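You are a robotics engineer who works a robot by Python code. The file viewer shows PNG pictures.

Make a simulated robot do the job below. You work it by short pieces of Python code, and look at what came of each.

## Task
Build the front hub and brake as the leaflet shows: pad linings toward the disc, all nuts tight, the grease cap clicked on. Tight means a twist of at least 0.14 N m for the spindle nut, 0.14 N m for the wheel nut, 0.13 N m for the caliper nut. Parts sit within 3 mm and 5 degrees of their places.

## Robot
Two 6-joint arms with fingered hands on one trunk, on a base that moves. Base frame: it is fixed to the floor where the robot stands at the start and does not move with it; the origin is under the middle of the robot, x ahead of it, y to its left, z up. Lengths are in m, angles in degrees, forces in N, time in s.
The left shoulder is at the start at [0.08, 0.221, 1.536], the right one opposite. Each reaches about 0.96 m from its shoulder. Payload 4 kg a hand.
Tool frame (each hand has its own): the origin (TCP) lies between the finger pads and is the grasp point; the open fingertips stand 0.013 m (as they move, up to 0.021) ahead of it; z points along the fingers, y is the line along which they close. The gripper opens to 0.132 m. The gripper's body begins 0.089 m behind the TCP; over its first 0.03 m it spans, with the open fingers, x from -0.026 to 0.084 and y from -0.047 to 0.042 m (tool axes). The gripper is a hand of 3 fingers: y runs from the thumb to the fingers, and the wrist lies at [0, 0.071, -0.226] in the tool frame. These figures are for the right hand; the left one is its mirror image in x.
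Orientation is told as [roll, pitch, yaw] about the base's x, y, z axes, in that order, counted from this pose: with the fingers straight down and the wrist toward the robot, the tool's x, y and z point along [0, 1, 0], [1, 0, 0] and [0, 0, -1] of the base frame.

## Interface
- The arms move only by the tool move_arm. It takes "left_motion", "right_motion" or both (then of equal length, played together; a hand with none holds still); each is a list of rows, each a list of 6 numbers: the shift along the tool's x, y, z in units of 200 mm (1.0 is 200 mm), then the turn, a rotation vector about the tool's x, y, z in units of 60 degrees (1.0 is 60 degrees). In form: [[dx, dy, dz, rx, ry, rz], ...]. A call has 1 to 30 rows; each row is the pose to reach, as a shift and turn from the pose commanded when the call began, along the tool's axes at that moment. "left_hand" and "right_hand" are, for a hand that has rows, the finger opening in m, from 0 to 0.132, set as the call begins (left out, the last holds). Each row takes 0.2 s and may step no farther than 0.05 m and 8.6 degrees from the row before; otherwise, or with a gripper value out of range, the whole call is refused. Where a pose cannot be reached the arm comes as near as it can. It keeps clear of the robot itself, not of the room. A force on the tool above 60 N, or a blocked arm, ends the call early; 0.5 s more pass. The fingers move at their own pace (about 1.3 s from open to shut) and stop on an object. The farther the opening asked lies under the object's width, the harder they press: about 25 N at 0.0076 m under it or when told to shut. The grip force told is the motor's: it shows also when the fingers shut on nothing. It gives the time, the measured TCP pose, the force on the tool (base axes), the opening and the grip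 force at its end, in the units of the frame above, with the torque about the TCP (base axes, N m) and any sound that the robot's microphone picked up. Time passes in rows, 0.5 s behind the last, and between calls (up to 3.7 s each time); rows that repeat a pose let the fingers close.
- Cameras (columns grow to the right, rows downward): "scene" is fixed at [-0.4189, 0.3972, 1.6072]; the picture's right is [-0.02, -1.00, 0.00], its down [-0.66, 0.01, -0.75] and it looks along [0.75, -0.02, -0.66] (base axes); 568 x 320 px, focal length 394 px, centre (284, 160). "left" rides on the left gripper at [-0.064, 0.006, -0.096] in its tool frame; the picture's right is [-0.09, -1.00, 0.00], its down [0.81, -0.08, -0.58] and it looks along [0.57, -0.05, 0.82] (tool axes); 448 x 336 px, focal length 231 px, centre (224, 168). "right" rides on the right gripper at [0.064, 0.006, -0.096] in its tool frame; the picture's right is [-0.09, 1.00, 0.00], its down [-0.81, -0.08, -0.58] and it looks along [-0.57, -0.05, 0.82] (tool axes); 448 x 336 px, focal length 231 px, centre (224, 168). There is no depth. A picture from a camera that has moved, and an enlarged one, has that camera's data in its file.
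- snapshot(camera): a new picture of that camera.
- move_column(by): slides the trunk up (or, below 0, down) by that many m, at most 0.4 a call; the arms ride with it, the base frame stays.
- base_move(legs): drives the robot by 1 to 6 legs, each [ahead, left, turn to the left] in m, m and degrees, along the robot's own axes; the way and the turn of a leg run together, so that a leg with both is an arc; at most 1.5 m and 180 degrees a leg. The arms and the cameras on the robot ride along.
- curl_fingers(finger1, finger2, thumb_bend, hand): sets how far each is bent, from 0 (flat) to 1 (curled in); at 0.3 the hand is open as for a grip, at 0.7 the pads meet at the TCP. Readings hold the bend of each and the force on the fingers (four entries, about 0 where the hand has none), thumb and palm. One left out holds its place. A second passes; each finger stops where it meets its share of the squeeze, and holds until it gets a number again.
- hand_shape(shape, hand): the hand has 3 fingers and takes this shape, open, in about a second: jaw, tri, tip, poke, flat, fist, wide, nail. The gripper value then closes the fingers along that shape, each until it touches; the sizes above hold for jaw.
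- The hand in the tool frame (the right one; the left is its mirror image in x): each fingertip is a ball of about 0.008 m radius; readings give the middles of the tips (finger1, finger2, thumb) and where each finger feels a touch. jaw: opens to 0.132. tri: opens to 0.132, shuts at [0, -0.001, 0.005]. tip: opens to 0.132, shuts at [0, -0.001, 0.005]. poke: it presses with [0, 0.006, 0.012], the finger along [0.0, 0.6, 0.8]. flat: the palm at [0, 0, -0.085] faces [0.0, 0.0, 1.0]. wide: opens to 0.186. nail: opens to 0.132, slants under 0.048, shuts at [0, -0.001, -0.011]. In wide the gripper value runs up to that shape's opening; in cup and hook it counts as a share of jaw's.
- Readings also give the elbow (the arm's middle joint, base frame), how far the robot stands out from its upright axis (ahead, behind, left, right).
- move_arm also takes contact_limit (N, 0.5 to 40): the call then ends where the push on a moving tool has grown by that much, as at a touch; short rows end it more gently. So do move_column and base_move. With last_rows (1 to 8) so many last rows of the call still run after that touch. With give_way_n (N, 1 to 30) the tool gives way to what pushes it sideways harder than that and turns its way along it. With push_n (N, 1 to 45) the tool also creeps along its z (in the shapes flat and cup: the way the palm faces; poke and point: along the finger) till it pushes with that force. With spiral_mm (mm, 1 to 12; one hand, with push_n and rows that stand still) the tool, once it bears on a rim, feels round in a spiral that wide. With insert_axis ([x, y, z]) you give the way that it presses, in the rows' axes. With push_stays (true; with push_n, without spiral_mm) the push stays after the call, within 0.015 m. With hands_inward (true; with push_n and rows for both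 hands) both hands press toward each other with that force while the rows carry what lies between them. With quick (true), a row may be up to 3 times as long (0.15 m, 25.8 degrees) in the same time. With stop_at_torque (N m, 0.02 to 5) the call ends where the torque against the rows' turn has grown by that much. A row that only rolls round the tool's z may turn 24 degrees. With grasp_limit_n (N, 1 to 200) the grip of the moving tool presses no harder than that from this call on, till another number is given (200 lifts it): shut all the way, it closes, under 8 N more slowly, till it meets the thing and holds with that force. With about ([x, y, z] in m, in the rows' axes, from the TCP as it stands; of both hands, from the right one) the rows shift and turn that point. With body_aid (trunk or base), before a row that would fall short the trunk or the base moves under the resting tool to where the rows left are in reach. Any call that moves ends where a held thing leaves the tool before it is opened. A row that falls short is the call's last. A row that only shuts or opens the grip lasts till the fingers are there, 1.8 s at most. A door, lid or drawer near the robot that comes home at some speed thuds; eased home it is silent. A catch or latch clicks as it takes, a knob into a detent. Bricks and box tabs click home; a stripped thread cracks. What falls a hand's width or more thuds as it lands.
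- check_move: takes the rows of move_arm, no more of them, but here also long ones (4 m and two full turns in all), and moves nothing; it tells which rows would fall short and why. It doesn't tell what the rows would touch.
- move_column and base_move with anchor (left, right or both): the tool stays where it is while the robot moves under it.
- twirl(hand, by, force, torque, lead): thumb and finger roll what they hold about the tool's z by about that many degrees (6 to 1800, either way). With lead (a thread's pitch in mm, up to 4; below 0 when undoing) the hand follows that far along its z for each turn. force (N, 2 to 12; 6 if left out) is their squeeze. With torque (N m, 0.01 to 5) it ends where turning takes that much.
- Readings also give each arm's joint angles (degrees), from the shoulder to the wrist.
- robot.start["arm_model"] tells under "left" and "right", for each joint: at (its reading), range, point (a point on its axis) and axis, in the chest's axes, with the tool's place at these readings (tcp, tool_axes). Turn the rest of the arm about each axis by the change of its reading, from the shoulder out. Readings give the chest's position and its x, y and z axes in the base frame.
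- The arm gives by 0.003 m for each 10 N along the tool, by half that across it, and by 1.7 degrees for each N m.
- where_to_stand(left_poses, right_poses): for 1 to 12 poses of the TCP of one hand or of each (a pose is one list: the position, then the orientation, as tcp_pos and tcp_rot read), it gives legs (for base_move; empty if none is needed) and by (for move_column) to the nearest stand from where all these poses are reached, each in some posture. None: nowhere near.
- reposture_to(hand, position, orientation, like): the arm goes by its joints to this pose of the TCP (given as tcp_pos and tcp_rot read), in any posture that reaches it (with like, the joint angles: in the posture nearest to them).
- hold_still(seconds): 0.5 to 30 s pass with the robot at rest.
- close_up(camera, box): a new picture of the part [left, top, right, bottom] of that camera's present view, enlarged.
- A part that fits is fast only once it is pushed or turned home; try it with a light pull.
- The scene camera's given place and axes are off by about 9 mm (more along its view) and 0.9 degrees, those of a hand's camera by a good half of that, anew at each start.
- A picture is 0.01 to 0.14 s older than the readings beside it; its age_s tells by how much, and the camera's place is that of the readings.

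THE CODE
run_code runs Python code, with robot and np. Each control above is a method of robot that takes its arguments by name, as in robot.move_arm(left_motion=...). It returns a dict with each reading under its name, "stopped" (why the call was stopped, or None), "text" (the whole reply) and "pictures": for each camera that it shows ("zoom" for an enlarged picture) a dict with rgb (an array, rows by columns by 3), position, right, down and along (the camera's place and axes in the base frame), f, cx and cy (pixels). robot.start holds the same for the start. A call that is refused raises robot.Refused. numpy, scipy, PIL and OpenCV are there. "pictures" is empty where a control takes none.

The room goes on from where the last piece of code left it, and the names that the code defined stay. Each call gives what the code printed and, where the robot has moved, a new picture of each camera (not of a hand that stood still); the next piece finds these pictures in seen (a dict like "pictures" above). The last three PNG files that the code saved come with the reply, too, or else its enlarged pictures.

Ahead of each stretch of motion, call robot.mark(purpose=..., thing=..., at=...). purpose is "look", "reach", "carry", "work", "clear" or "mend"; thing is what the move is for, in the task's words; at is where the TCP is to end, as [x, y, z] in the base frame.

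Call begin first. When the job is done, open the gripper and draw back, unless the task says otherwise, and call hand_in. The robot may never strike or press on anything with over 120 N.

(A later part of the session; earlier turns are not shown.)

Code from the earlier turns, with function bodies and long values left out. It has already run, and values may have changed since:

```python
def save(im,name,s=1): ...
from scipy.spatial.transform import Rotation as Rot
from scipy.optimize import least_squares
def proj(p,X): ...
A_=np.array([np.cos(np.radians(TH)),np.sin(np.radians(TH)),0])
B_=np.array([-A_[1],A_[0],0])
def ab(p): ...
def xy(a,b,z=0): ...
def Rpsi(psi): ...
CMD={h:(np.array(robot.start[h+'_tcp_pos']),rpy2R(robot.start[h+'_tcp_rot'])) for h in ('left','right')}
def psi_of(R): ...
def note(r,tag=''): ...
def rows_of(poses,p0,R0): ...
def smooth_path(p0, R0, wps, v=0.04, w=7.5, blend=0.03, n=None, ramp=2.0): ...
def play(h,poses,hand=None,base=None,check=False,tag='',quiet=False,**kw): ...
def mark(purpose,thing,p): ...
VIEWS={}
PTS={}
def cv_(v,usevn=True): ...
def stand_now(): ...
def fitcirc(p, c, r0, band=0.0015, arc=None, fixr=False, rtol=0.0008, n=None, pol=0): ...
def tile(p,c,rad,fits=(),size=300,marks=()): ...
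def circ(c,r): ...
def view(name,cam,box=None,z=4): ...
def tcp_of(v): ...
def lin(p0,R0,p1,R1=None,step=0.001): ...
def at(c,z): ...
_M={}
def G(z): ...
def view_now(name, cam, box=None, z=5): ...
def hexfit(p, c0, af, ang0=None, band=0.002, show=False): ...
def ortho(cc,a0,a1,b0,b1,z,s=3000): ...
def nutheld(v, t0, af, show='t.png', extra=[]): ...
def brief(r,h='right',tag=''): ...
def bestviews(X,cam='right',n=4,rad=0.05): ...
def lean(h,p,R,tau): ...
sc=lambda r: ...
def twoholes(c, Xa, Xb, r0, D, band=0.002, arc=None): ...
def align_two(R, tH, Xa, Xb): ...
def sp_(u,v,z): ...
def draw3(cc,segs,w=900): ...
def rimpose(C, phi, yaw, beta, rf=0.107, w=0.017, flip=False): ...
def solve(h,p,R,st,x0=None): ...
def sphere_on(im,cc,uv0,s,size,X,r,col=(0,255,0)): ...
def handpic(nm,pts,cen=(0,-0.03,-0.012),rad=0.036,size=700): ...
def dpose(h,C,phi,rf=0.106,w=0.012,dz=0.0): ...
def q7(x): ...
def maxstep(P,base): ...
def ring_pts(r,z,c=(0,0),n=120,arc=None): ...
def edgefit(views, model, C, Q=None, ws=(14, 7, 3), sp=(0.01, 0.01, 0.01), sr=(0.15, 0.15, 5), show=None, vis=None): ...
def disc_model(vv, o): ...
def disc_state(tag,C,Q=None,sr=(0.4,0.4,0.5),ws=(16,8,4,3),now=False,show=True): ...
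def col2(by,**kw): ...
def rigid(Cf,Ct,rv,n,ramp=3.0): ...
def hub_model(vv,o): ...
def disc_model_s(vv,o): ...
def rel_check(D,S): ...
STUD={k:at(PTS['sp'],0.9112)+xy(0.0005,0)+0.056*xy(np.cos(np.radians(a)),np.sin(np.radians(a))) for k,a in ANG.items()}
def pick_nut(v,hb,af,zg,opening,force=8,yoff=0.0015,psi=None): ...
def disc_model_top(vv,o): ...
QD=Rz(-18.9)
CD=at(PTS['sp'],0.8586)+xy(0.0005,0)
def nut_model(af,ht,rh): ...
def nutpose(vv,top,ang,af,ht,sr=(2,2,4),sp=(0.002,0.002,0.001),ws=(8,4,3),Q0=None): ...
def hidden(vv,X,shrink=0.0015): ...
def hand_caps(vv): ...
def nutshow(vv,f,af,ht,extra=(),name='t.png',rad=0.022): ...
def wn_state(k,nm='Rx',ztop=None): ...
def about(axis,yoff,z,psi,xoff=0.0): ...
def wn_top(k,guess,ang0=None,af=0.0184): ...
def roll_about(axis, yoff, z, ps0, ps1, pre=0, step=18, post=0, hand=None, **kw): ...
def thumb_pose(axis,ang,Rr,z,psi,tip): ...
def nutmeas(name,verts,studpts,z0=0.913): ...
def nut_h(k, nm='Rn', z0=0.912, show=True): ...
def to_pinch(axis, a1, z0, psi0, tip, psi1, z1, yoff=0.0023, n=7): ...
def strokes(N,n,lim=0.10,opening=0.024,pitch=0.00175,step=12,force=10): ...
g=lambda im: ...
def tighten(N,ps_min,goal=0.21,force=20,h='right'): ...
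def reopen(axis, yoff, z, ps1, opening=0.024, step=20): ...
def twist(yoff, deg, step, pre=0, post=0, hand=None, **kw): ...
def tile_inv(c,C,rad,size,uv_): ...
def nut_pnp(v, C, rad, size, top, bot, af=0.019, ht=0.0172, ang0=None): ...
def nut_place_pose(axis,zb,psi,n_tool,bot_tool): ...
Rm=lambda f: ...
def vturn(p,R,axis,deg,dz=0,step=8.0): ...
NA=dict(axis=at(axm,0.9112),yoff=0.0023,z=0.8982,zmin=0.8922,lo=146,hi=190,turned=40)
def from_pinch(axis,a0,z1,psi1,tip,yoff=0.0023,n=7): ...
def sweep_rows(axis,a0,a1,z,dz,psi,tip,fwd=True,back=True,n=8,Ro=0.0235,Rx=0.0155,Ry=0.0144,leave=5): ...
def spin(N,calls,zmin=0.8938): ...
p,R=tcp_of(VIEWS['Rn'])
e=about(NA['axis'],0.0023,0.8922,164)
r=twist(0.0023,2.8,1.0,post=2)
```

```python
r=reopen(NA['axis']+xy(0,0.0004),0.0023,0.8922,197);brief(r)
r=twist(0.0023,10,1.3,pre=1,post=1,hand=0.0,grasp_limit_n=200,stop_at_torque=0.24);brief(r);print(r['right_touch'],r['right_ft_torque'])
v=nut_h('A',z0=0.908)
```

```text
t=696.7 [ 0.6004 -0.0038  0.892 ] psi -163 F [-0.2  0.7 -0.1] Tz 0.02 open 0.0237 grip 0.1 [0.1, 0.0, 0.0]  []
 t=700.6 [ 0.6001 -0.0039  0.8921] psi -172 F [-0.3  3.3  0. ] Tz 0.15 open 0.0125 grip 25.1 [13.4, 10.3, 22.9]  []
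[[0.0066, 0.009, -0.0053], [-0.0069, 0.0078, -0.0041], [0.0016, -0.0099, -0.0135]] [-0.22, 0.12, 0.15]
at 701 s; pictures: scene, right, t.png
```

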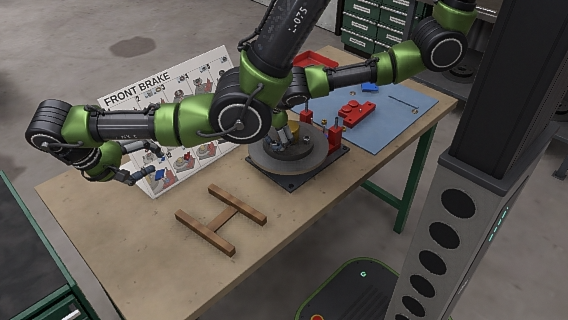

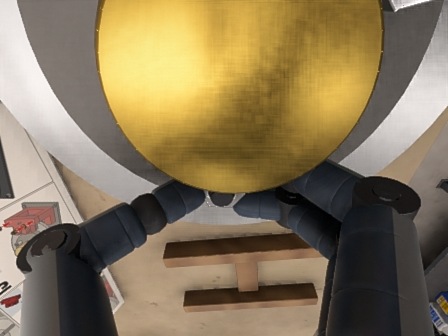

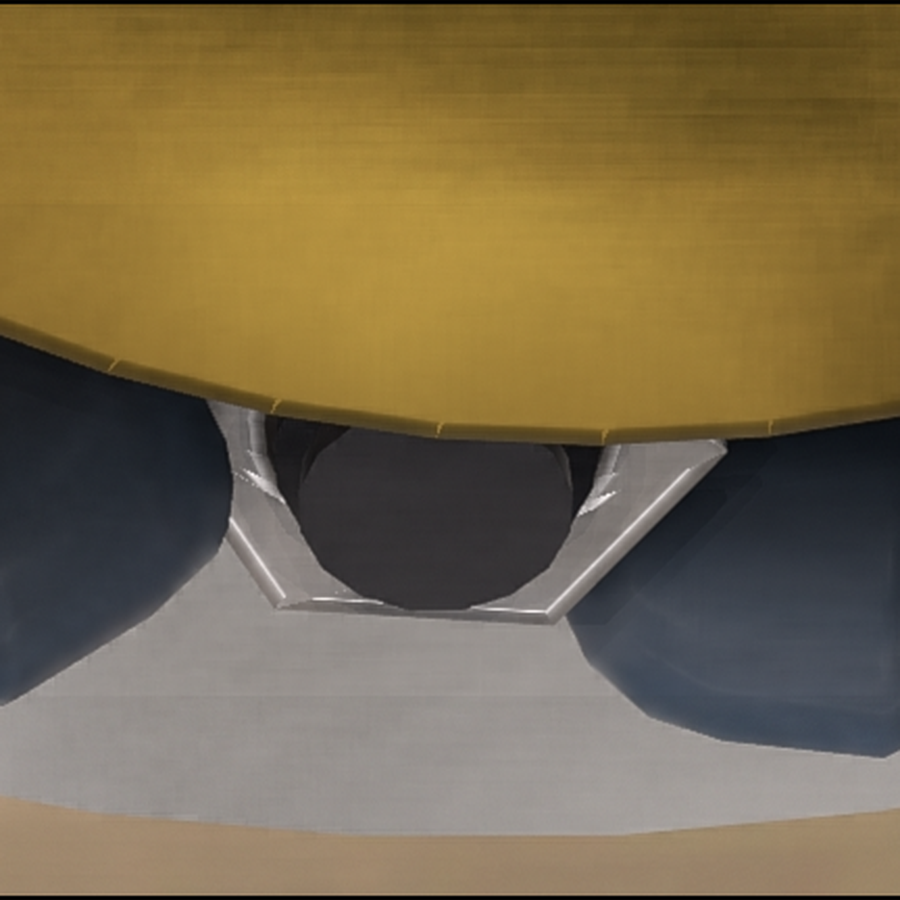

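```python
nutmeas('Rn',[(730,452),(555,625),(276,610)],[(298,510),(572,505),(436,610),(338,580),(538,578),(315,465),(560,463)],z0=0.9075)
print(r['right_fingertips'])
```

```text
Rn centre [ 0.5981 -0.0046] af -19.16 flat 26.9 top above stud -4.3 r 4.96 0.0 0.007
[[0.0111, 0.0141, -0.0109], [-0.0116, 0.0118, -0.0112], [0.0, -0.0149, -0.0124]]
at 701 s; pictures: none, as the robot has not moved
```

```python
st=stand_now()
for dz in (0.04,0.06,0.08,0.10):
    for ps in (42,102,162):
        q,m,pts=solve('right',at(PTS['wn3'],0.8085+dz),Rpsi(ps),st);print(dz,ps,q.round(0),round(m,1))
for z in (0.90,0.92,0.95):
    for ps in (60,72,76):
        q,m,pts=solve('right',at(STUD['B'],z),Rpsi(ps),st);print('B',z,ps,q.round(0),round(m,1))
print(_M['right'][5])
# the outer pad and the bridge, for planning the trunk's height
for nm,P_,z,pss in (('padB',xy(0.66,-0.595),0.83,(131.8,)),('bridge',xy(0.61,-0.395),0.83,(90,95,180))):
    for dz in (0,0.04,0.08):
        for ps in pss:
            q,m,pts=solve('right',at(P_,z+dz),Rpsi(ps),st);print(nm,dz,ps,q.round(0),round(m,1))
```

```text
0.04 42 [0. 0. 0. 0. 0. 0.] -999
0.04 102 [  33.   29.   32.  -45.  -40. -105.] 30.0
0.04 162 [ 41.  25.  39.  30. -30. 135.] 37.0
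0.06 42 [0. 0. 0. 0. 0. 0.] -999
0.06 102 [  33.   25.   42.  -40.  -45. -112.] 40.3
0.06 162 [ 41.  22.  48.  26. -35. 140.] 32.1
0.08 42 [0. 0. 0. 0. 0. 0.] -999
0.08 102 [  33.   23.   50.  -37.  -49. -116.] 47.9
0.08 162 [ 41.  20.  54.  23. -39. 143.] 28.9
0.1 42 [ 31.  45.  13. -39. -76. -57.] 11.4
0.1 102 [  33.   21.   56.  -35.  -52. -119.] 52.5
0.1 162 [ 41.  18.  60.  22. -43. 146.] 26.4
B 0.9 60 [ -36.   22.   54.  -16. -112.  -25.] 2.8
B 0.9 72 [ -37.   20.   56.  -23. -109.  -36.] 5.5
B 0.9 76 [ -38.   20.   57.  -25. -108.  -39.] 6.6
B 0.92 60 [ -36.   20.   59.  -17. -116.  -27.] -1.2
B 0.92 72 [ -37.   19.   61.  -23. -113.  -38.] 1.7
B 0.92 76 [ -38.   18.   62.  -25. -112.  -41.] 2.9
B 0.95 60 [ -36.   19.   67.  -18. -122.  -29.] -6.8
B 0.95 72 [ -37.   18.   68.  -24. -119.  -40.] -3.5
B 0.95 76 [ -38.   17.   69.  -26. -117.  -44.] -2.2
[[-107.  107.]
 [ -66.  124.]
 [   2.  147.]
 [-164.  164.]
 [-115.  115.]
 [-172.  172.]]
padB 0 131.8 [  34.   10.   58.  -18.  -30. -153.] 19.0
padB 0.04 131.8 [  34.    6.   70.  -15.  -38. -157.] 14.8
padB 0.08 131.8 [  34.    5.   79.  -13.  -45. -160.] 12.2
bridge 0 90 [  1.  -2.  73. -42. -75. -78.] 40.5
bridge 0 95 [  1.  -3.  74. -42. -71. -82.] 43.7
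bridge 0 180 [ 17. -11.  82.  19. -33. 151.] 21.4
bridge 0.04 90 [  1.  -5.  83. -41. -80. -83.] 35.0
bridge 0.04 95 [  1.  -6.  84. -41. -77. -87.] 38.2
bridge 0.04 180 [ 17. -14.  91.  17. -40. 154.] 17.8
bridge 0.08 90 [  1.  -7.  91. -40. -85. -88.] 29.7
bridge 0.08 95 [  1.  -8.  92. -40. -82. -91.] 33.0
bridge 0.08 180 [ 17. -16.  99.  15. -46. 157.] 15.2
at 701 s; pictures: none, as the robot has not moved
```

```python
print({k:ab(PTS[k]) for k in ('wn3','padB1','padB2','gw1','gw2','gn1','gn2','calh1','calh2')})
bv=bestviews(PTS['wn3']);print(bv if not isinstance(bv[0],dict) else [b['name'] for b in bv])
```

```text
{'wn3': array([ 0.7084, -0.6575,  0.8241]), 'padB1': array([ 0.6778, -0.6144,  0.8226]), 'padB2': array([ 0.6445, -0.5771,  0.8226]), 'gw1': array([ 0.6921, -0.5   ,  0.8101]), 'gw2': array([ 0.463 , -0.5615,  0.8103]), 'gn1': array([ 0.643 , -0.281 ,  0.8194]), 'gn2': array([ 0.5712, -0.2965,  0.8195]), 'calh1': array([ 0.5757, -0.3348,  0.8297]), 'calh2': array([ 0.5846, -0.4565,  0.8296])}
[(np.float64(0.47), 'R57'), (np.float64(0.54), 'R58'), (np.float64(0.59), 'R2'), (np.float64(0.63), 'R48')]
at 701 s; pictures: none, as the robot has not moved
```

```python
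ims=[ortho(cv_(VIEWS[n]),0.60,0.78,-0.72,-0.50,0.8226,s=3500) for n in ('R57','R58')]
save(np.hstack(ims),'t.png')
```

```text
at 701 s; pictures: t.png
```

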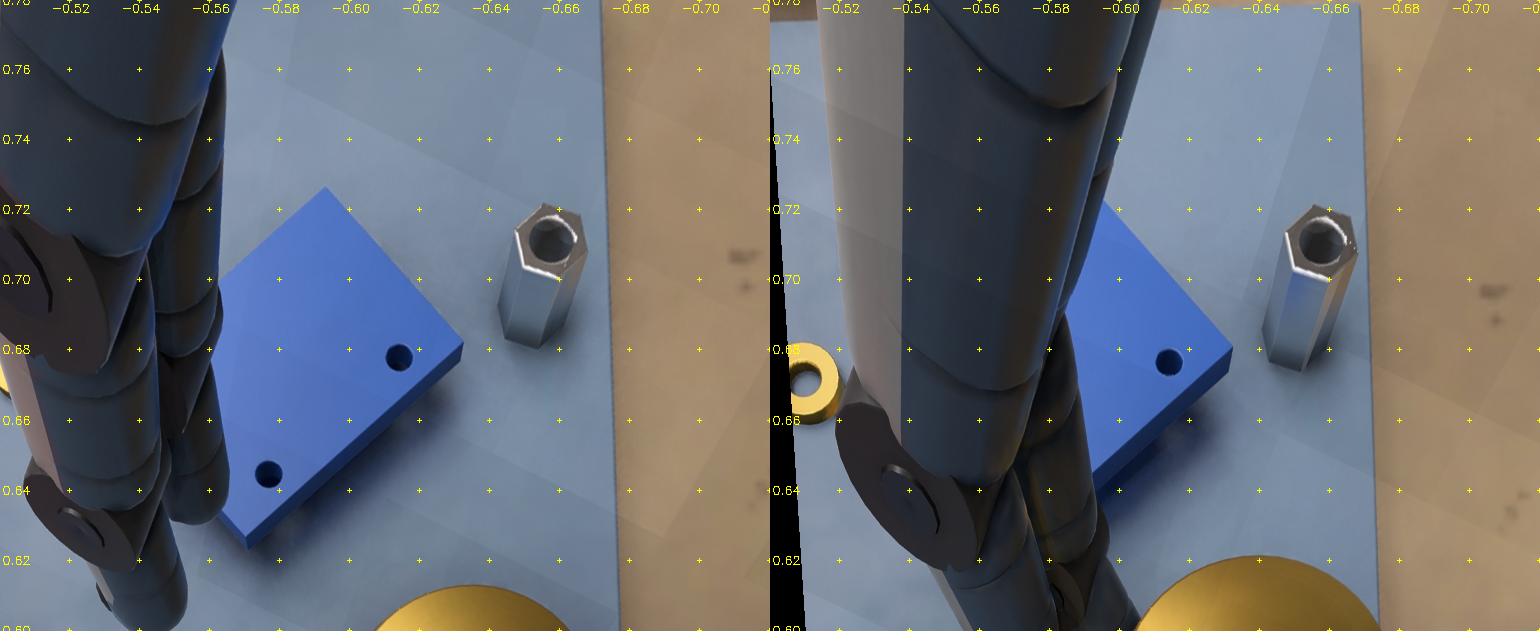

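```python
p0,R0=CMD['right'];W3=xy(0.7095,-0.6571,0.8242)
hv=(at(W3-Rpsi(102)[:,1]*0.0015,0.935),Rpsi(102))
mark('clear','second wheel nut',at(p0,0.96))
P=[(p0,R0)]+smooth_path(p0,R0,[(at(p0+xy(0.001,0.003),0.958),Rpsi(184)),(xy(0.625,-0.08,0.966),Rpsi(172)),(xy(0.66,-0.28,0.966),Rpsi(146)),hv],v=0.04,blend=0.018,ramp=2.5)
t=robot.check_move(right_motion=rows_of(P,p0,R0))['text'];print(len(P),t[:100])
print([ab(q[0]).round(3).tolist()+[round(psi_of(q[1]))] for q in P])
assert 'every row' in t
mark('reach','third wheel nut',at(W3,0.8235))
r=play('right',P,hand=0.028,quiet=True);brief(r)
r=note(robot.hand_shape(shape='jaw',hand='right'))
r=col2(-0.045)
v=view('R90','right');c=cv_(v);hb=hexfit(c,W3,0.0187,None,band=0.005)
print(ab(hb['c']),hb['ang'],hb['af'],hb['score']);save(tile(c,hb['c'],0.05,[],700,hb['V']),'t.png')
```

```text
22 every row is in reach
right fingertips at the last pose, as now bent (base frame): [[0.952, 0.009, 0
[[0.6, -0.003, 0.892, -173], [0.6, -0.003, 0.9, -173], [0.601, -0.002, 0.924, -174], [0.603, -0.007, 0.955, -177], [0.614, -0.042, 0.962, 178], [0.624, -0.08, 0.966, 172], [0.632, -0.119, 0.966, 167], [0.639, -0.158, 0.966, 162], [0.645, -0.197, 0.966, 157], [0.652, -0.236, 0.966, 152], [0.659, -0.275, 0.966, 147], [0.665, -0.315, 0.963, 142], [0.67, -0.354, 0.96, 137], [0.675, -0.393, 0.957, 133], [0.68, -0.433, 0.954, 128], [0.685, -0.472, 0.95, 124], [0.69, -0.511, 0.947, 119], [0.696, -0.551, 0.944, 115], [0.701, -0.59, 0.941, 110], [0.706, -0.627, 0.938, 106], [0.709, -0.651, 0.936, 103], [0.71, -0.659, 0.935, 102]]
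 t=706.5 [ 0.7106 -0.6629  0.9391] psi 102 F [-0.8 -0.4  0.1] Tz 0.00 open 0.0285 grip 0.0 [0.0, 0.0, 0.1]  []
t=708.4 left ab [0.6527 0.3222 0.9681] psi -89.3 tilt [  1.29 -48.52] F [ 0.6  0.4 -0.8] T [ 0.    0.   -0.02] open 0.0266 grip 0.0
   tips [[-0.0123, 0.0205, 0.0054], [0.0128, 0.021, 0.0052], [-0.0004, -0.0225, 0.0041]] ff [0.0, 0.0, 0.0, 0.0, 0.1, 0.0] q [44.1, 20.8, 0.0, 67.1, 13.5, -99.7, -132.2]
t=708.4 right ab [ 0.7109 -0.6631  0.895 ] psi 102.4 tilt [0.08 0.12] F [-0.3 -0.1 -1. ] T [0.028 0.029 0.02 ] open 0.1321 grip 0.1
   tips [[0.0122, 0.0743, 0.0051], [-0.0118, 0.0746, 0.005], [-0.0004, -0.075, 0.0045]] ff [0.0, 0.0, 0.1, 0.0, 0.0, 0.0] q [33.5, 19.2, 0.0, 64.8, -31.9, -57.3, -124.7]
[0.217, 0.0677, 1.537] [-0.789, 0.051]
[ 0.7075 -0.6564  0.8242] 42.18240501539249 0.018425576557442962 2.3114559650421143
at 708 s; pictures: scene, right, left, t.png
```

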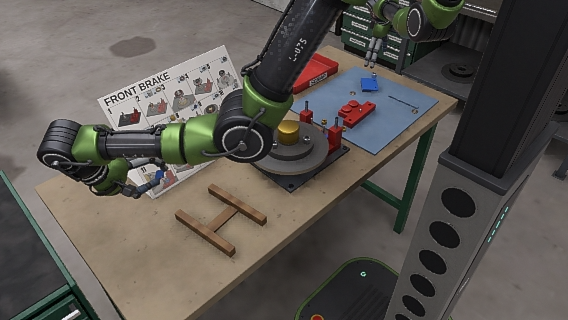

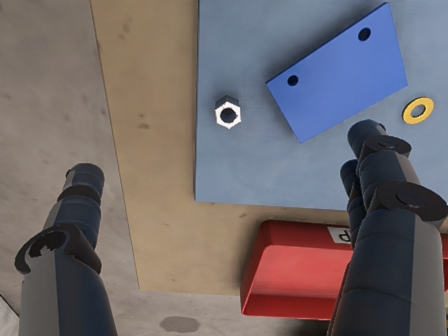

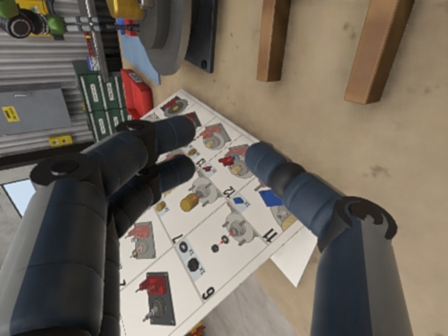

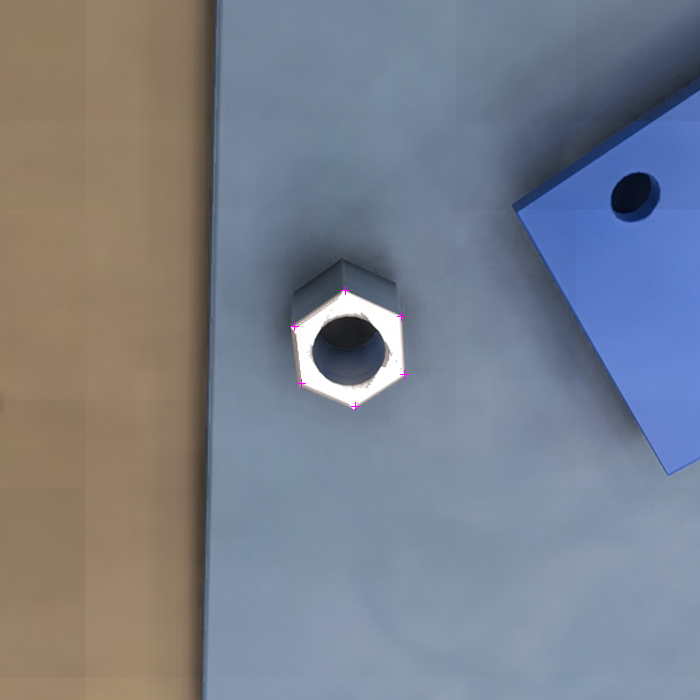

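```python
p,R=tcp_of(v);CMD['right']=((p+CMD['right'][0])/2,CMD['right'][1])
hv=(at(hb['c']-Rpsi(102.2)[:,1]*0.0015,0.849),Rpsi(102.2))
r=play('right',smooth_path(*CMD['right'],[hv],n=6,ramp=2),hand=0.026)
v=view('R91','right',[120,90,340,290],5);c=cv_(v);hb=hexfit(c,hb['c'],0.0187,hb['ang'],band=0.004);p,R=tcp_of(v)
print(ab(hb['c']),hb['ang'],hb['af'],hb['score'],(R.T@(hb['c']-p)*1000).round(1));save(tile(c,hb['c'],0.04,[],700,hb['V']),'t.png')
```

```text
t=710.9 right ab [ 0.7067 -0.6595  0.8498] psi 102.4 tilt [0.08 0.12] F [-0.9 -0.7  0.1] T [ 0.021 -0.007  0.   ] open 0.0263 grip 0.1
   tips [[0.0126, 0.0207, 0.0052], [-0.0119, 0.0196, 0.0046], [0.0001, -0.0219, 0.0038]] ff [0.0, 0.0, 0.0, 0.0, 0.0, 0.1] q [33.4, 21.0, 0.0, 54.3, -35.5, -50.2, -118.6]
[ 0.7074 -0.6567  0.8242] 42.33900266540465 0.019015247999843186 1.8829972743988037 [-0.1  2.  25.9]
at 711 s; pictures: scene, right, t.png
```

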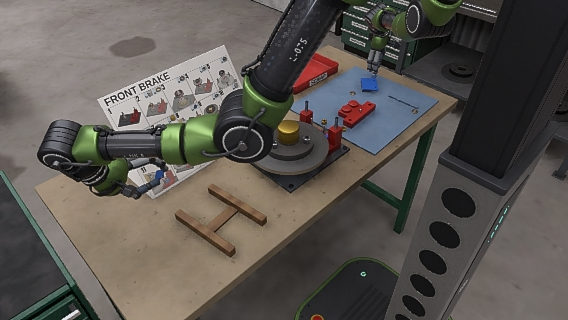

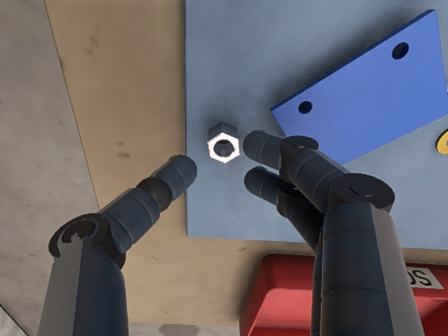

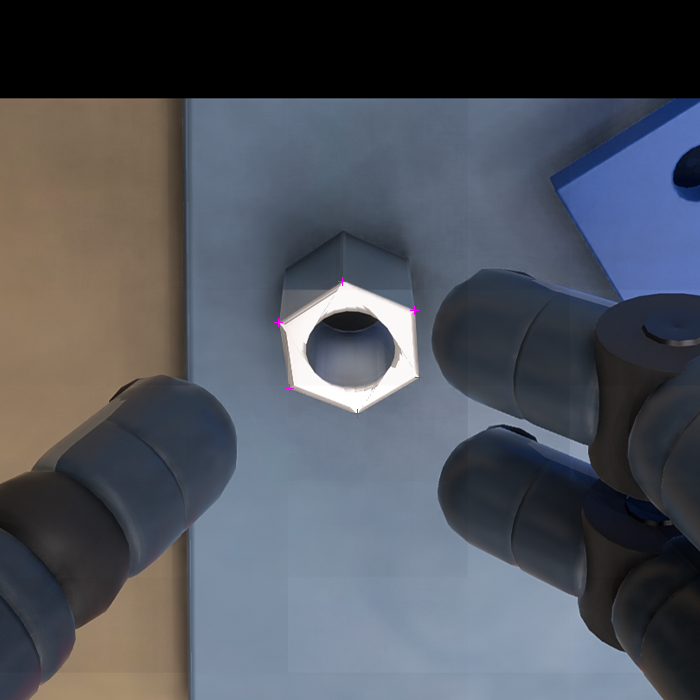

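```python
CMD['right']=tcp_of(v);p0,R0=CMD['right'];Rg=Rpsi(102.3);pg=at(hb['c']-Rg[:,1]*0.0015,0.8238)
r=play('right',smooth_path(p0,R0,[(pg,Rg)],n=6,ramp=1.5),contact_limit=3,quiet=True);brief(r)
if not r['stopped']:
    r=play('right',[(pg,Rg)]*2,hand=0.0,grasp_limit_n=8)
v=view('R92','right',[150,110,300,240],6);p,R=tcp_of(v);h_=nutheld(v,R.T@(hb['c']-p),0.0187)
```

```text
t=712.9 [ 0.7088 -0.6582  0.8234] psi 102 F [ 0.8 -0.3  0.8] Tz 0.00 open 0.0257 grip 0.1 [1.2, 0.0, 0.0]  []
t=714.3 right ab [ 0.7075 -0.6594  0.8236] psi 102.3 tilt [-0.37 -0.18] F [-0.2  0.1  0.2] T [-0.028 -0.001  0.01 ] open 0.0119 grip 7.7
   tips [[0.0121, 0.0123, 0.0049], [-0.0128, 0.0123, 0.0051], [0.0001, -0.012, 0.0028]] ff [3.5, 3.7, 0.0, 0.1, 5.6, 0.0] q [33.0, 23.9, 0.0, 44.9, -39.8, -45.3, -112.7]
   >> right_touch: [[0.0072, 0.0108, 0.004], [-0.0069, 0.0111, 0.0049], [-0.0004, -0.0044, 0.0032]]
nut in tool [-2.53  2.69 -0.52] by width [-2.16  2.72 -1.  ] ang rel 2.7 af 18.79 score 0.95
at 714 s; pictures: scene, right, t.png
```

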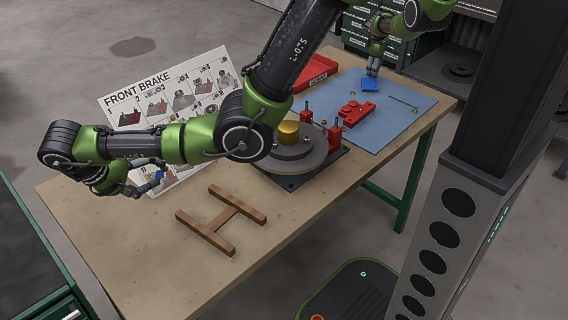

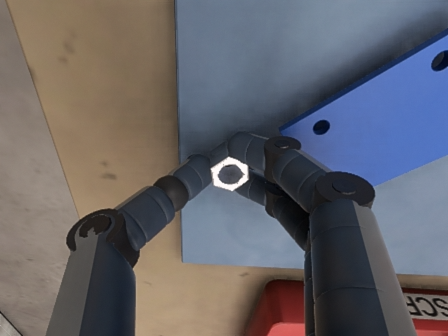

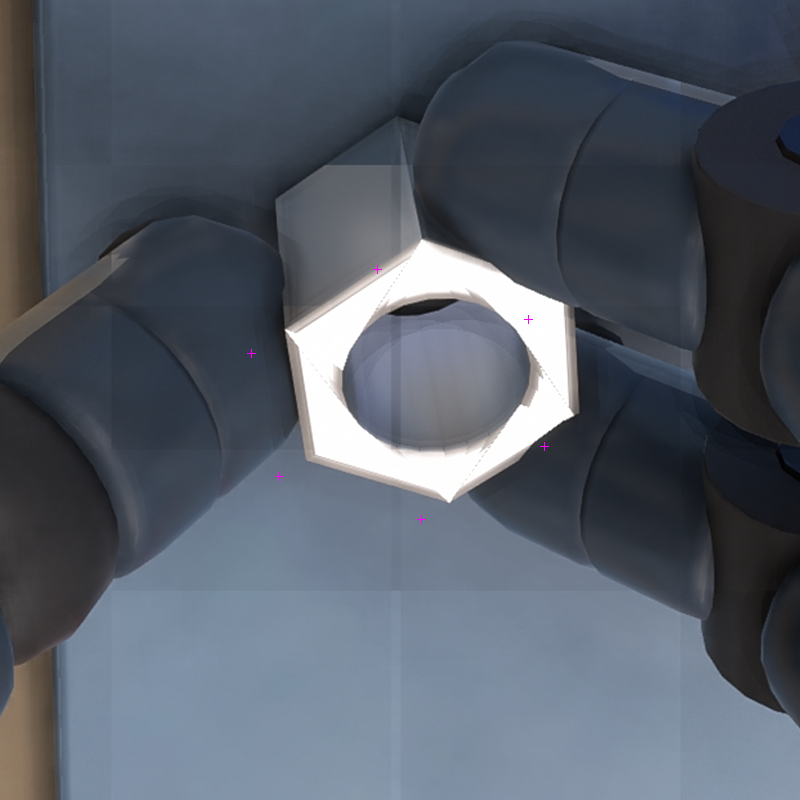

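```python
def nut_pnp(v,C,rad,size,top,bot,af=0.019,ht=0.0172):
    # top, bot: {index: pixel}, indices clockwise in the picture
    if not isinstance(top,dict): top=dict(enumerate(top))
    c=cv_(v);p,R=tcp_of(v);Tk=list(top);T=tile_inv(c,C,rad,size,[top[k] for k in Tk]);Bk=list(bot);Bp=tile_inv(c,C,rad,size,[bot[k] for k in Bk]) if Bk else None
    def mod(x):
        Q=Rot.from_rotvec(xy(x[3],x[4])*np.pi/180).as_matrix();a=np.radians(x[5]-60*np.arange(6));V=af/np.sqrt(3)*(np.cos(a)[:,None]*A_+np.sin(a)[:,None]*B_)
        Cc=C+xy(x[0],x[1],x[2])*0.001;return Cc,Q,Cc+V@Q.T
    def f(x):
        Cc,Q,V=mod(x);e=(proj(c,V[Tk])-T).ravel()
        if Bk: e=np.r_[e,(proj(c,V[Bk]-Q[:,2]*ht)-Bp).ravel()]
        return e
    o=min([least_squares(f,[0,0,0,0,0,a]) for a in range(0,360,60)],key=lambda o:o.cost);Cc,Q,V=mod(o.x)
    n=R.T@Q[:,2];print('top in tool',(R.T@(Cc-p)*1000).round(1),'bottom',(R.T@(Cc-Q[:,2]*ht-p)*1000).round(1),'lean in tool (x,y) deg',np.degrees(n[:2]).round(1),'rms',np.sqrt(np.mean(o.fun**2)).round(2))
    return R.T@(Cc-p),n
tt,nn=nut_pnp(v,h_['c'],0.022,800,{0:(421,238),2:(579,413),3:(449,503),4:(307,460),5:(285,329)},{0:(398,116),5:(275,200)})
for nm in ('R90',):
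    c=cv_(VIEWS[nm]);print(nm,[ab(fitcirc(c,PTS[k],0.0039,band=0.003)['c']) for k in ('padB1','padB2')])
v3=view('R93','right');c=cv_(v3);f=fitcirc(c,PTS['padB1'],0.0039,band=0.003);print(ab(f['c']))
st=stand_now();st2=(st[0],st[1],st[2],1.586)
for z in (0.9075,0.916,0.93,0.937,0.97):
    for ps in (60,72,78):
        q,m,pts=solve('right',at(STUD['B'],z),Rpsi(ps),st2);print('B',z,ps,q.round(0),round(m,1))
pB,RB=nut_place_pose(STUD['B'],0.9205,72,nn,tt-nn*0.0172);print(solve('right',pB,RB,st2)[:2])
```

```text
top in tool [-0.2  5.4 -1.1] bottom [-0.6  3.8 16. ] lean in tool (x,y) deg [1.2 5.2] rms 1.76
R90 [array([ 0.6769, -0.6141,  0.8226]), array([ 0.6436, -0.5769,  0.8226])]
[ 0.6766 -0.6144  0.8226]
B 0.9075 60 [ -36.   22.   54.  -16. -113.  -25.] 2.4
B 0.9075 72 [ -38.   20.   56.  -22. -110.  -36.] 5.0
B 0.9075 78 [ -38.   19.   58.  -25. -108.  -41.] 6.7
B 0.916 60 [ -36.   21.   56.  -16. -114.  -26.] 0.6
B 0.916 72 [ -38.   20.   59.  -23. -112.  -36.] 3.4
B 0.916 78 [ -38.   19.   60.  -26. -110.  -42.] 5.1
B 0.93 60 [ -36.   20.   60.  -17. -117.  -27.] -2.2
B 0.93 72 [ -38.   19.   62.  -23. -114.  -38.] 0.8
B 0.93 78 [ -38.   18.   63.  -26. -112.  -43.] 2.6
B 0.937 60 [ -36.   20.   62.  -17. -118.  -27.] -3.5
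B 0.937 72 [ -38.   19.   64.  -23. -115.  -38.] -0.5
B 0.937 78 [ -38.   18.   65.  -26. -114.  -44.] 1.4
B 0.97 60 [ -36.   19.   69.  -18. -124.  -29.] -9.4
B 0.97 72 [ -38.   18.   71.  -25. -121.  -41.] -6.0
B 0.97 78 [ -38.   17.   72.  -28. -119.  -47.] -4.0
(array([ -35.5408,   15.1127,   69.7091,  -20.6538, -113.3625,  -40.3809]), np.float64(1.6374822317709459))
at 714 s; pictures: 5617_zoom.png, 5618_zoom.png, 5619_zoom.png
```

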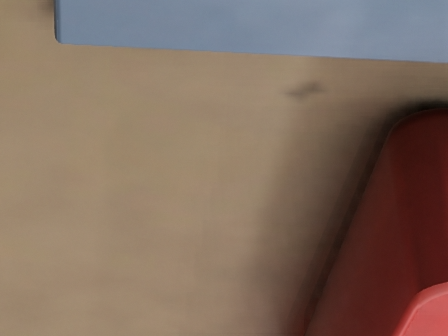

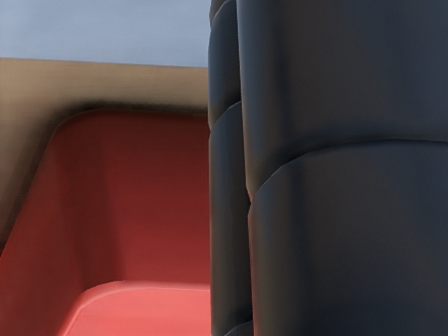

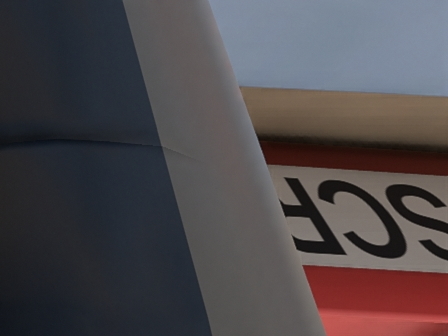

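```python
bt=tt-nn*0.0172
pB,RB=nut_place_pose(STUD['B'],0.9205,72,nn,bt)
mark('carry','third wheel nut',at(pB,0.915))
r=col2(0.048)
p0,R0=CMD['right']
Rm=lambda f:Rot.from_rotvec(Rot.from_matrix(RB@R0.T).as_rotvec()*f).as_matrix()@R0
P=smooth_path(p0,R0,[(xy(0.712,-0.56,0.905),Rm(0.1)),(xy(0.712,-0.22,0.9365),Rm(0.75)),(xy(0.69,-0.125,0.9365),Rm(0.95)),(pB,RB)],v=0.04,blend=0.03,ramp=3.5)
t=robot.check_move(right_motion=rows_of(P,p0,R0))['text'];print(len(P),t[:100])
print([ab(q[0]).round(3).tolist()+[round(psi_of(q[1]))] for q in P])
assert 'every row' in t
r=play('right',P)
v=view('R94','right');c=cv_(v);p,R=tcp_of(v)
f=edgefit([v],disc_model_top,CD,QD,ws=(20,10,5,3),sr=(0.2,0.2,0.1));dS=f['c']-CD;print('disc shift',ab(dS));SC=at(STUD['B']+dS,0.9125+dS[2])
im=tile(c,at(STUD['B'],0.92),0.025,[circ(SC,0.0051),circ(at(SC,SC[2]-0.022),0.0068)],900)
save((np.clip(im/255.,0,1)**0.6*280).clip(0,255).astype(np.uint8),'t.png')
```

```text
t=715.6 left ab [0.6534 0.323  1.0149] psi -89.3 tilt [  1.19 -48.53] F [-1.3 -0.3 -0.8] T [0.049 0.008 0.03 ] open 0.0266 grip 0.1
   tips [[-0.0123, 0.0205, 0.0054], [0.0128, 0.021, 0.0052], [-0.0004, -0.0225, 0.0041]] ff [0.0, 0.1, 0.1, 0.0, 0.0, 0.1] q [44.1, 21.0, 0.0, 66.8, 13.5, -99.6, -132.2]
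t=715.6 right ab [ 0.709  -0.6601  0.8714] psi 102.4 tilt [-0.37 -0.18] F [-0.6 -0.2 -0.2] T [-0.007  0.007  0.   ] open 0.0116 grip 7.6
   tips [[0.0121, 0.0123, 0.0049], [-0.0128, 0.0123, 0.0051], [0.0001, -0.012, 0.0028]] ff [3.7, 3.8, 0.0, 0.0, 5.7, 0.1] q [33.1, 23.9, 0.0, 45.0, -39.7, -45.4, -112.8]
   >> right_touch: [[0.0066, 0.0106, 0.0051], [-0.0063, 0.0107, 0.0051], [0.0004, -0.0051, 0.0029]]
[0.2172, 0.0685, 1.5831] [-0.837, 0.003]
19 every row is in reach
right fingertips at the last pose, as now bent (base frame): [[0.515, 0.383, 0
[[0.708, -0.653, 0.874, 102], [0.709, -0.637, 0.879, 102], [0.71, -0.611, 0.888, 101], [0.711, -0.576, 0.899, 100], [0.712, -0.538, 0.907, 98], [0.712, -0.5, 0.911, 96], [0.712, -0.461, 0.914, 94], [0.712, -0.423, 0.918, 91], [0.712, -0.384, 0.921, 89], [0.712, -0.346, 0.925, 87], [0.712, -0.307, 0.928, 85], [0.712, -0.268, 0.932, 82], [0.711, -0.23, 0.935, 80], [0.706, -0.192, 0.936, 78], [0.697, -0.154, 0.936, 75], [0.681, -0.123, 0.936, 73], [0.661, -0.106, 0.936, 73], [0.647, -0.096, 0.936, 72], [0.643, -0.093, 0.936, 72]]
t=720.6 right ab [ 0.6444 -0.0937  0.9331] psi 72.0 tilt [0.56 4.96] F [-0.7  0.6 -0.7] T [-0.     0.014  0.   ] open 0.0118 grip 8.6
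   tips [[0.0121, 0.0123, 0.0049], [-0.0128, 0.0123, 0.0051], [-0.0005, -0.0116, 0.0033]] ff [4.1, 3.9, 0.0, 0.1, 5.6, 0.0] q [-35.6, 14.5, 0.0, 71.0, -21.0, -113.7, -40.5]
   >> right_touch: [[0.0072, 0.0107, 0.0051], [-0.0086, 0.0109, 0.0036], [-0.0003, -0.0053, 0.0031]]
disc shift [ 0.0007 -0.0014 -0.0005]
at 721 s; pictures: scene, right, left, t.png
```

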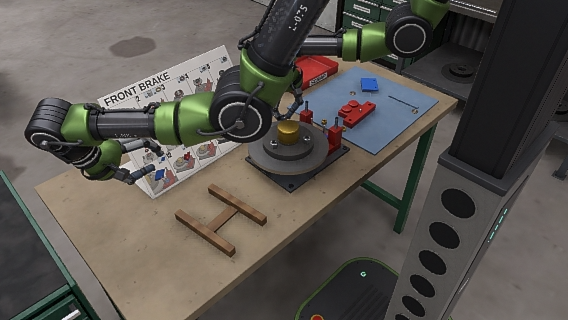

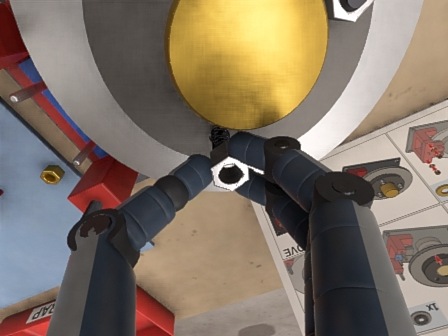

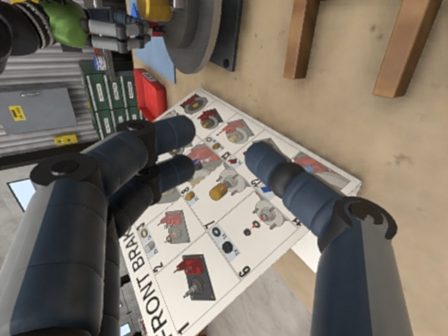

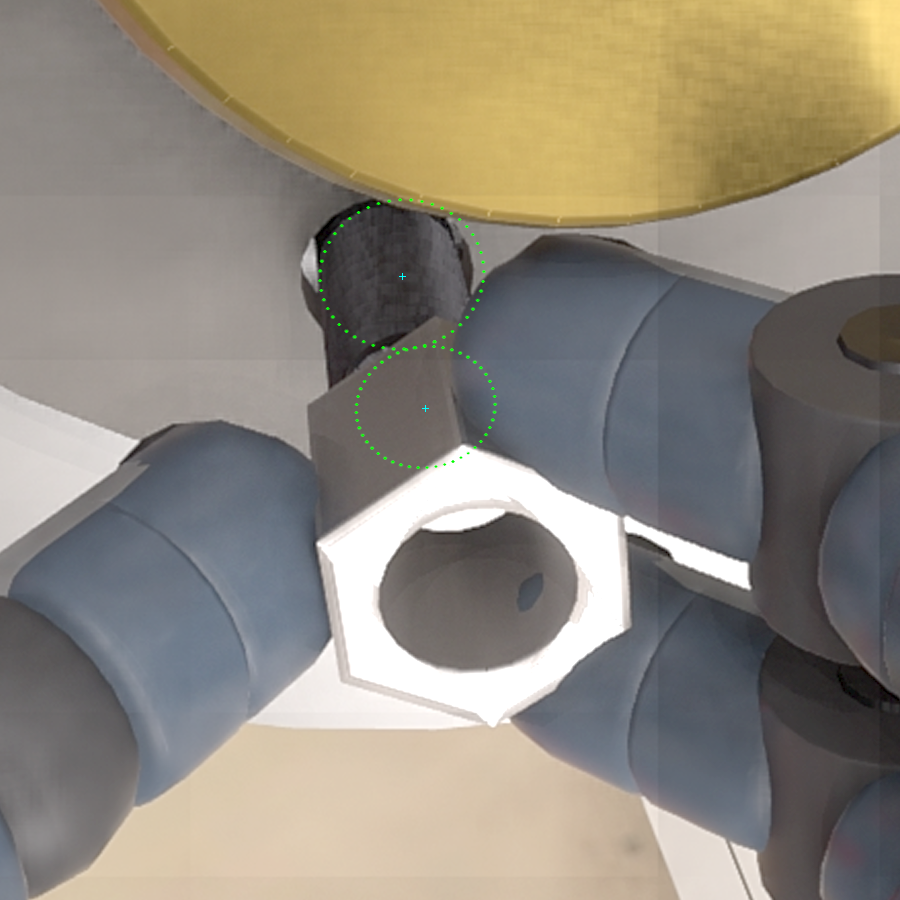

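```python
tt,nn=nut_pnp(v,at(STUD['B'],0.92),0.025,900,{0:(463,444),2:(631,627),3:(493,726),4:(340,681),5:(317,544)},{0:(437,317),5:(307,406)})
SC2=SC-Rpsi(72)[:,1]*0.0009
v2=view('Rz','right',[195,115,250,170],6);c2=cv_(v2)
im=tile(c2,at(SC,0.905),0.012,[circ(SC2,0.0051),circ(at(SC2,SC[2]-0.002),0.006),circ(at(SC2,SC[2]-0.022),0.006)],900)
save((np.clip(im/255.,0,1)**0.45*330).clip(0,255).astype(np.uint8),'t.png')
bt=tt-nn*0.0172;print(ab(p+R@bt),ab(SC2),ab(R@nn))
```

```text
top in tool [-0.6  5.6 -0.5] bottom [-1.   4.  16.6] lean in tool (x,y) deg [1.4 5.3] rms 1.59
[ 0.6466 -0.0889  0.917 ] [ 0.645  -0.0907  0.912 ] [-0.0047  0.0086  1.    ]
at 721 s; pictures: t.png
```

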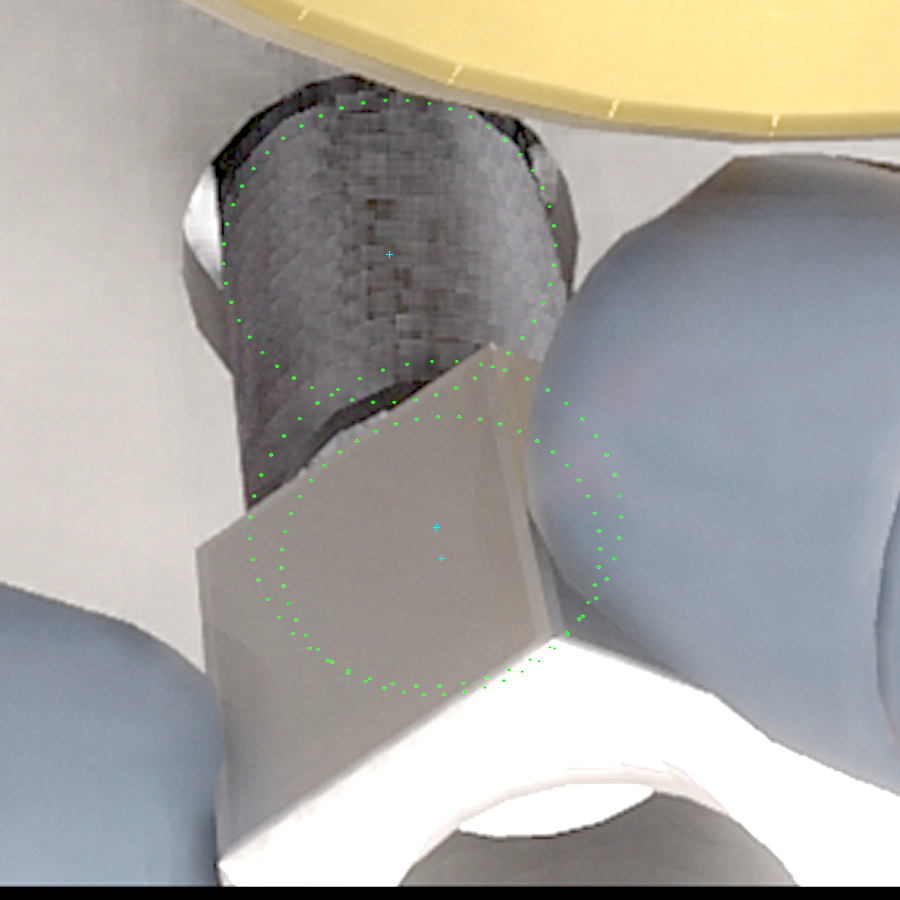

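```python
axB=SC2+Rpsi(72)[:,0]*0.0002
CMD['right']=tcp_of(v);p0,R0=CMD['right']
p1,R1=nut_place_pose(axB,0.9152,psi_of(R0),nn,bt)
P=lin(p0,R0,p1,R1,step=0.001)+lin(p1,R1,p1-[0,0,0.018],R1,step=0.0014)
print(len(P))
r=play('right',P,contact_limit=2.5)
v=view_now('R95','right');c=cv_(v);p,R=tcp_of(v);print('nut bottom',ab(p+R@bt))
save(tile(c,at(axB,0.915),0.025,[],800),'t.png')
```

```text
17
t=724.9 right ab [ 0.6425 -0.0949  0.9134] psi 71.9 tilt [0.25 5.28] F [ 0.5 -0.8  0.2] T [-0.006 -0.05  -0.02 ] open 0.011 grip 8.1
   tips [[0.0121, 0.0123, 0.0049], [-0.0128, 0.0123, 0.0051], [-0.0005, -0.0116, 0.0033]] ff [4.9, 5.5, 0.0, 0.1, 5.7, 0.0] q [-35.3, 15.0, 0.0, 66.8, -20.3, -110.3, -39.5]
   >> right_touch: [[0.007, 0.0115, 0.0046], [-0.0072, 0.0111, 0.0065], [-0.0006, -0.0044, 0.0041]]
   >> stopped in row 17 (right hand): the force on the tool changed by as much as was asked; the commanded pose now lies on the row's line, as far along as the tool got
nut bottom [ 0.6454 -0.0905  0.8985]
at 725 s; pictures: scene, right, t.png
```

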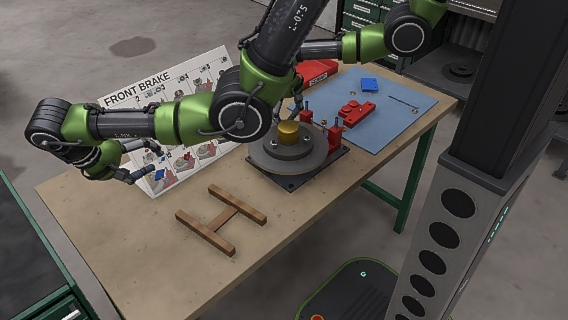

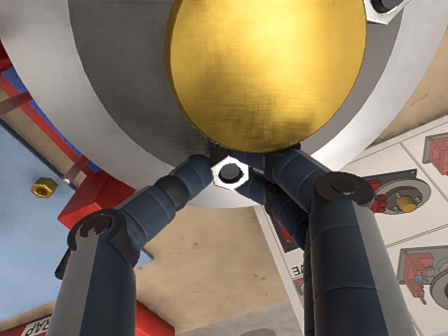

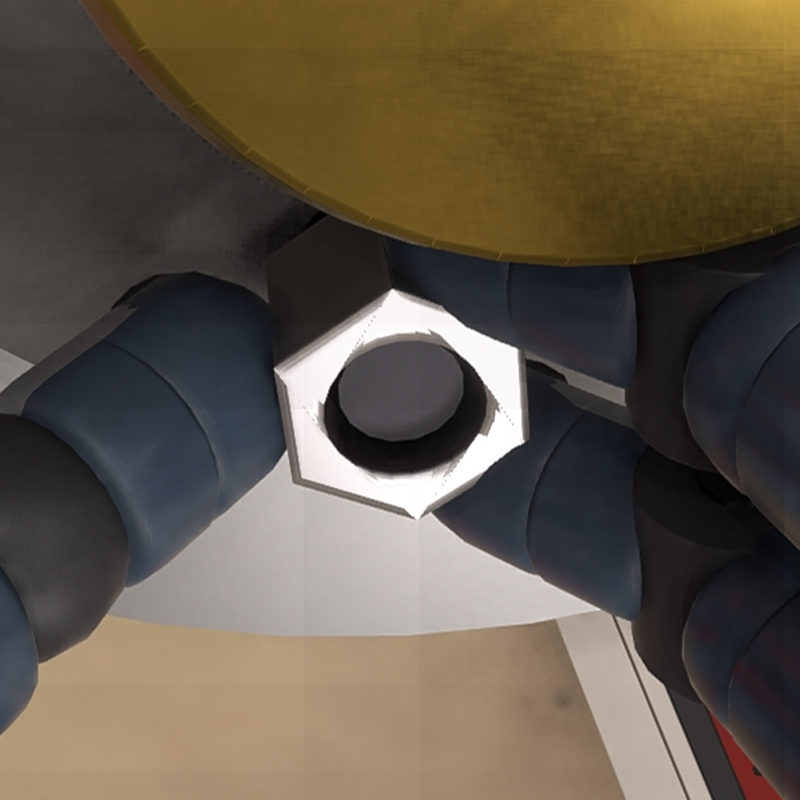

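```python
p0,R0=CMD['right'];axm=p0+R0@(bt+nn*0.008);print(ab(axm))
st=stand_now()
P=vturn(p0,R0,axm,40,dz=-0.0005)
print([round(solve('right',*q,st)[1],1) for q in P])
tipJ=np.array([0,-0.0305,0.004])
for ps in (64,70):
    for z in (0.914,0.9085):
        Q=sweep_rows(at(axm,0.9),-5,-160,z,0,ps,tipJ);print(ps,z,[round(solve('right',*q,st)[1],1) for q in Q])
for ps in (30,40,50,60,70,78): print(ps,round(solve('right',*about(axm,0.0045,0.908,ps),st)[1],1))
```

```text
[ 0.6448 -0.0899  0.9052]
[np.float64(3.1), np.float64(1.5), np.float64(0.3), np.float64(-0.3), np.float64(-0.5)]
64 0.914 [np.float64(6.3), np.float64(5.7), np.float64(4.9), np.float64(4.2), np.float64(3.5), np.float64(3.0), np.float64(2.5), np.float64(2.2), np.float64(2.1), np.float64(1.2), np.float64(1.1), np.float64(2.2), np.float64(4.3), np.float64(6.3), np.float64(7.0)]
64 0.9085 [np.float64(7.7), np.float64(7.0), np.float64(6.2), np.float64(5.4), np.float64(4.7), np.float64(4.1), np.float64(3.7), np.float64(3.4), np.float64(3.3), np.float64(2.4), np.float64(2.3), np.float64(3.4), np.float64(5.5), np.float64(7.7), np.float64(8.5)]
70 0.914 [np.float64(7.0), np.float64(6.5), np.float64(5.8), np.float64(5.2), np.float64(4.5), np.float64(4.0), np.float64(3.6), np.float64(3.2), np.float64(3.1), np.float64(2.3), np.float64(2.2), np.float64(3.4), np.float64(5.3), np.float64(7.2), np.float64(7.7)]
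70 0.9085 [np.float64(8.4), np.float64(7.7), np.float64(7.1), np.float64(6.4), np.float64(5.7), np.float64(5.1), np.float64(4.7), np.float64(4.4), np.float64(4.2), np.float64(3.4), np.float64(3.3), np.float64(4.5), np.float64(6.5), np.float64(8.4), np.float64(9.1)]
30 -1.4
40 -1.2
50 -0.3
60 1.4
70 3.7
78 6.1
at 725 s; pictures: none, as the robot has not moved
```

```python
mark('work','third wheel nut: screw it down',about(axm,0.0045,0.908,55)[0])
r=play('right',vturn(p0,R0,axm,27,dz=-0.0005,step=7),stop_at_torque=0.12,quiet=True);brief(r)
NB=dict(axis=at(axm,0.9112),a0=-4,a1=-159,ps=65,zs=0.9128);tip=tipJ
if not r['stopped']:
    P=from_pinch(NB['axis'],-4,0.9128,65,tip,yoff=0.0045)
    print([round(solve('right',*q,st)[1],1) for q in P],maxstep(P,CMD['right']))
    # keep a little of the lean while the wrist is near its stop
    P=[P[0]]+[(q[0],lean('right',q[1]@np.zeros(3)+q[0],q[1],t_)) for q,t_ in zip(P[1:],(3,2.5,1.5,0.5,0,0,0))]
    print([round(solve('right',*q,st)[1],1) for q in P],maxstep(P,CMD['right']))
    r=play('right',P,hand=0.043,quiet=True);brief(r);print(r['right_fingertips'])
    r=spin(NB,2,zmin=0.9087)
v=nut_h('B',z0=0.913)
```

```text
t=726.2 [ 0.6403 -0.0942  0.9127] psi 45 F [ 0.2 -0.9  1.7] Tz 0.02 open 0.0106 grip 8.4 [5.2, 4.6, 6.4]  []
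[np.float64(0.1), np.float64(-1.3), np.float64(-0.1), np.float64(1.8), np.float64(3.9), np.float64(5.8), np.float64(7.0), np.float64(7.6)] [0.0115 5.6292]
[np.float64(0.1), np.float64(-0.2), np.float64(0.7), np.float64(2.1), np.float64(4.0), np.float64(5.8), np.float64(7.0), np.float64(7.6)] [0.0115 3.7118]
 t=729.3 [ 0.6801 -0.066   0.9133] psi 65 F [-0.2  0.4 -0.9] Tz 0.01 open 0.0441 grip 0.0 [0.1, 0.1, 0.0]  []
[[0.0119, 0.0298, 0.0048], [-0.0115, 0.0302, 0.0052], [0.0001, -0.0301, 0.004]]
 t=735.7 [ 0.6793 -0.0648  0.9126] psi 65 F [ 0.9 -0.3 -0.4] Tz -0.02 open 0.0434 grip 0.0 [0.0, 0.1, 0.0]  []
 t=742.1 [ 0.6786 -0.0656  0.9121] psi 65 F [ 0.  -0.4 -0.1] Tz -0.02 open 0.0439 grip 0.0 [0.0, 0.0, 0.1]  []
at 742 s; pictures: scene, right, t.png
```

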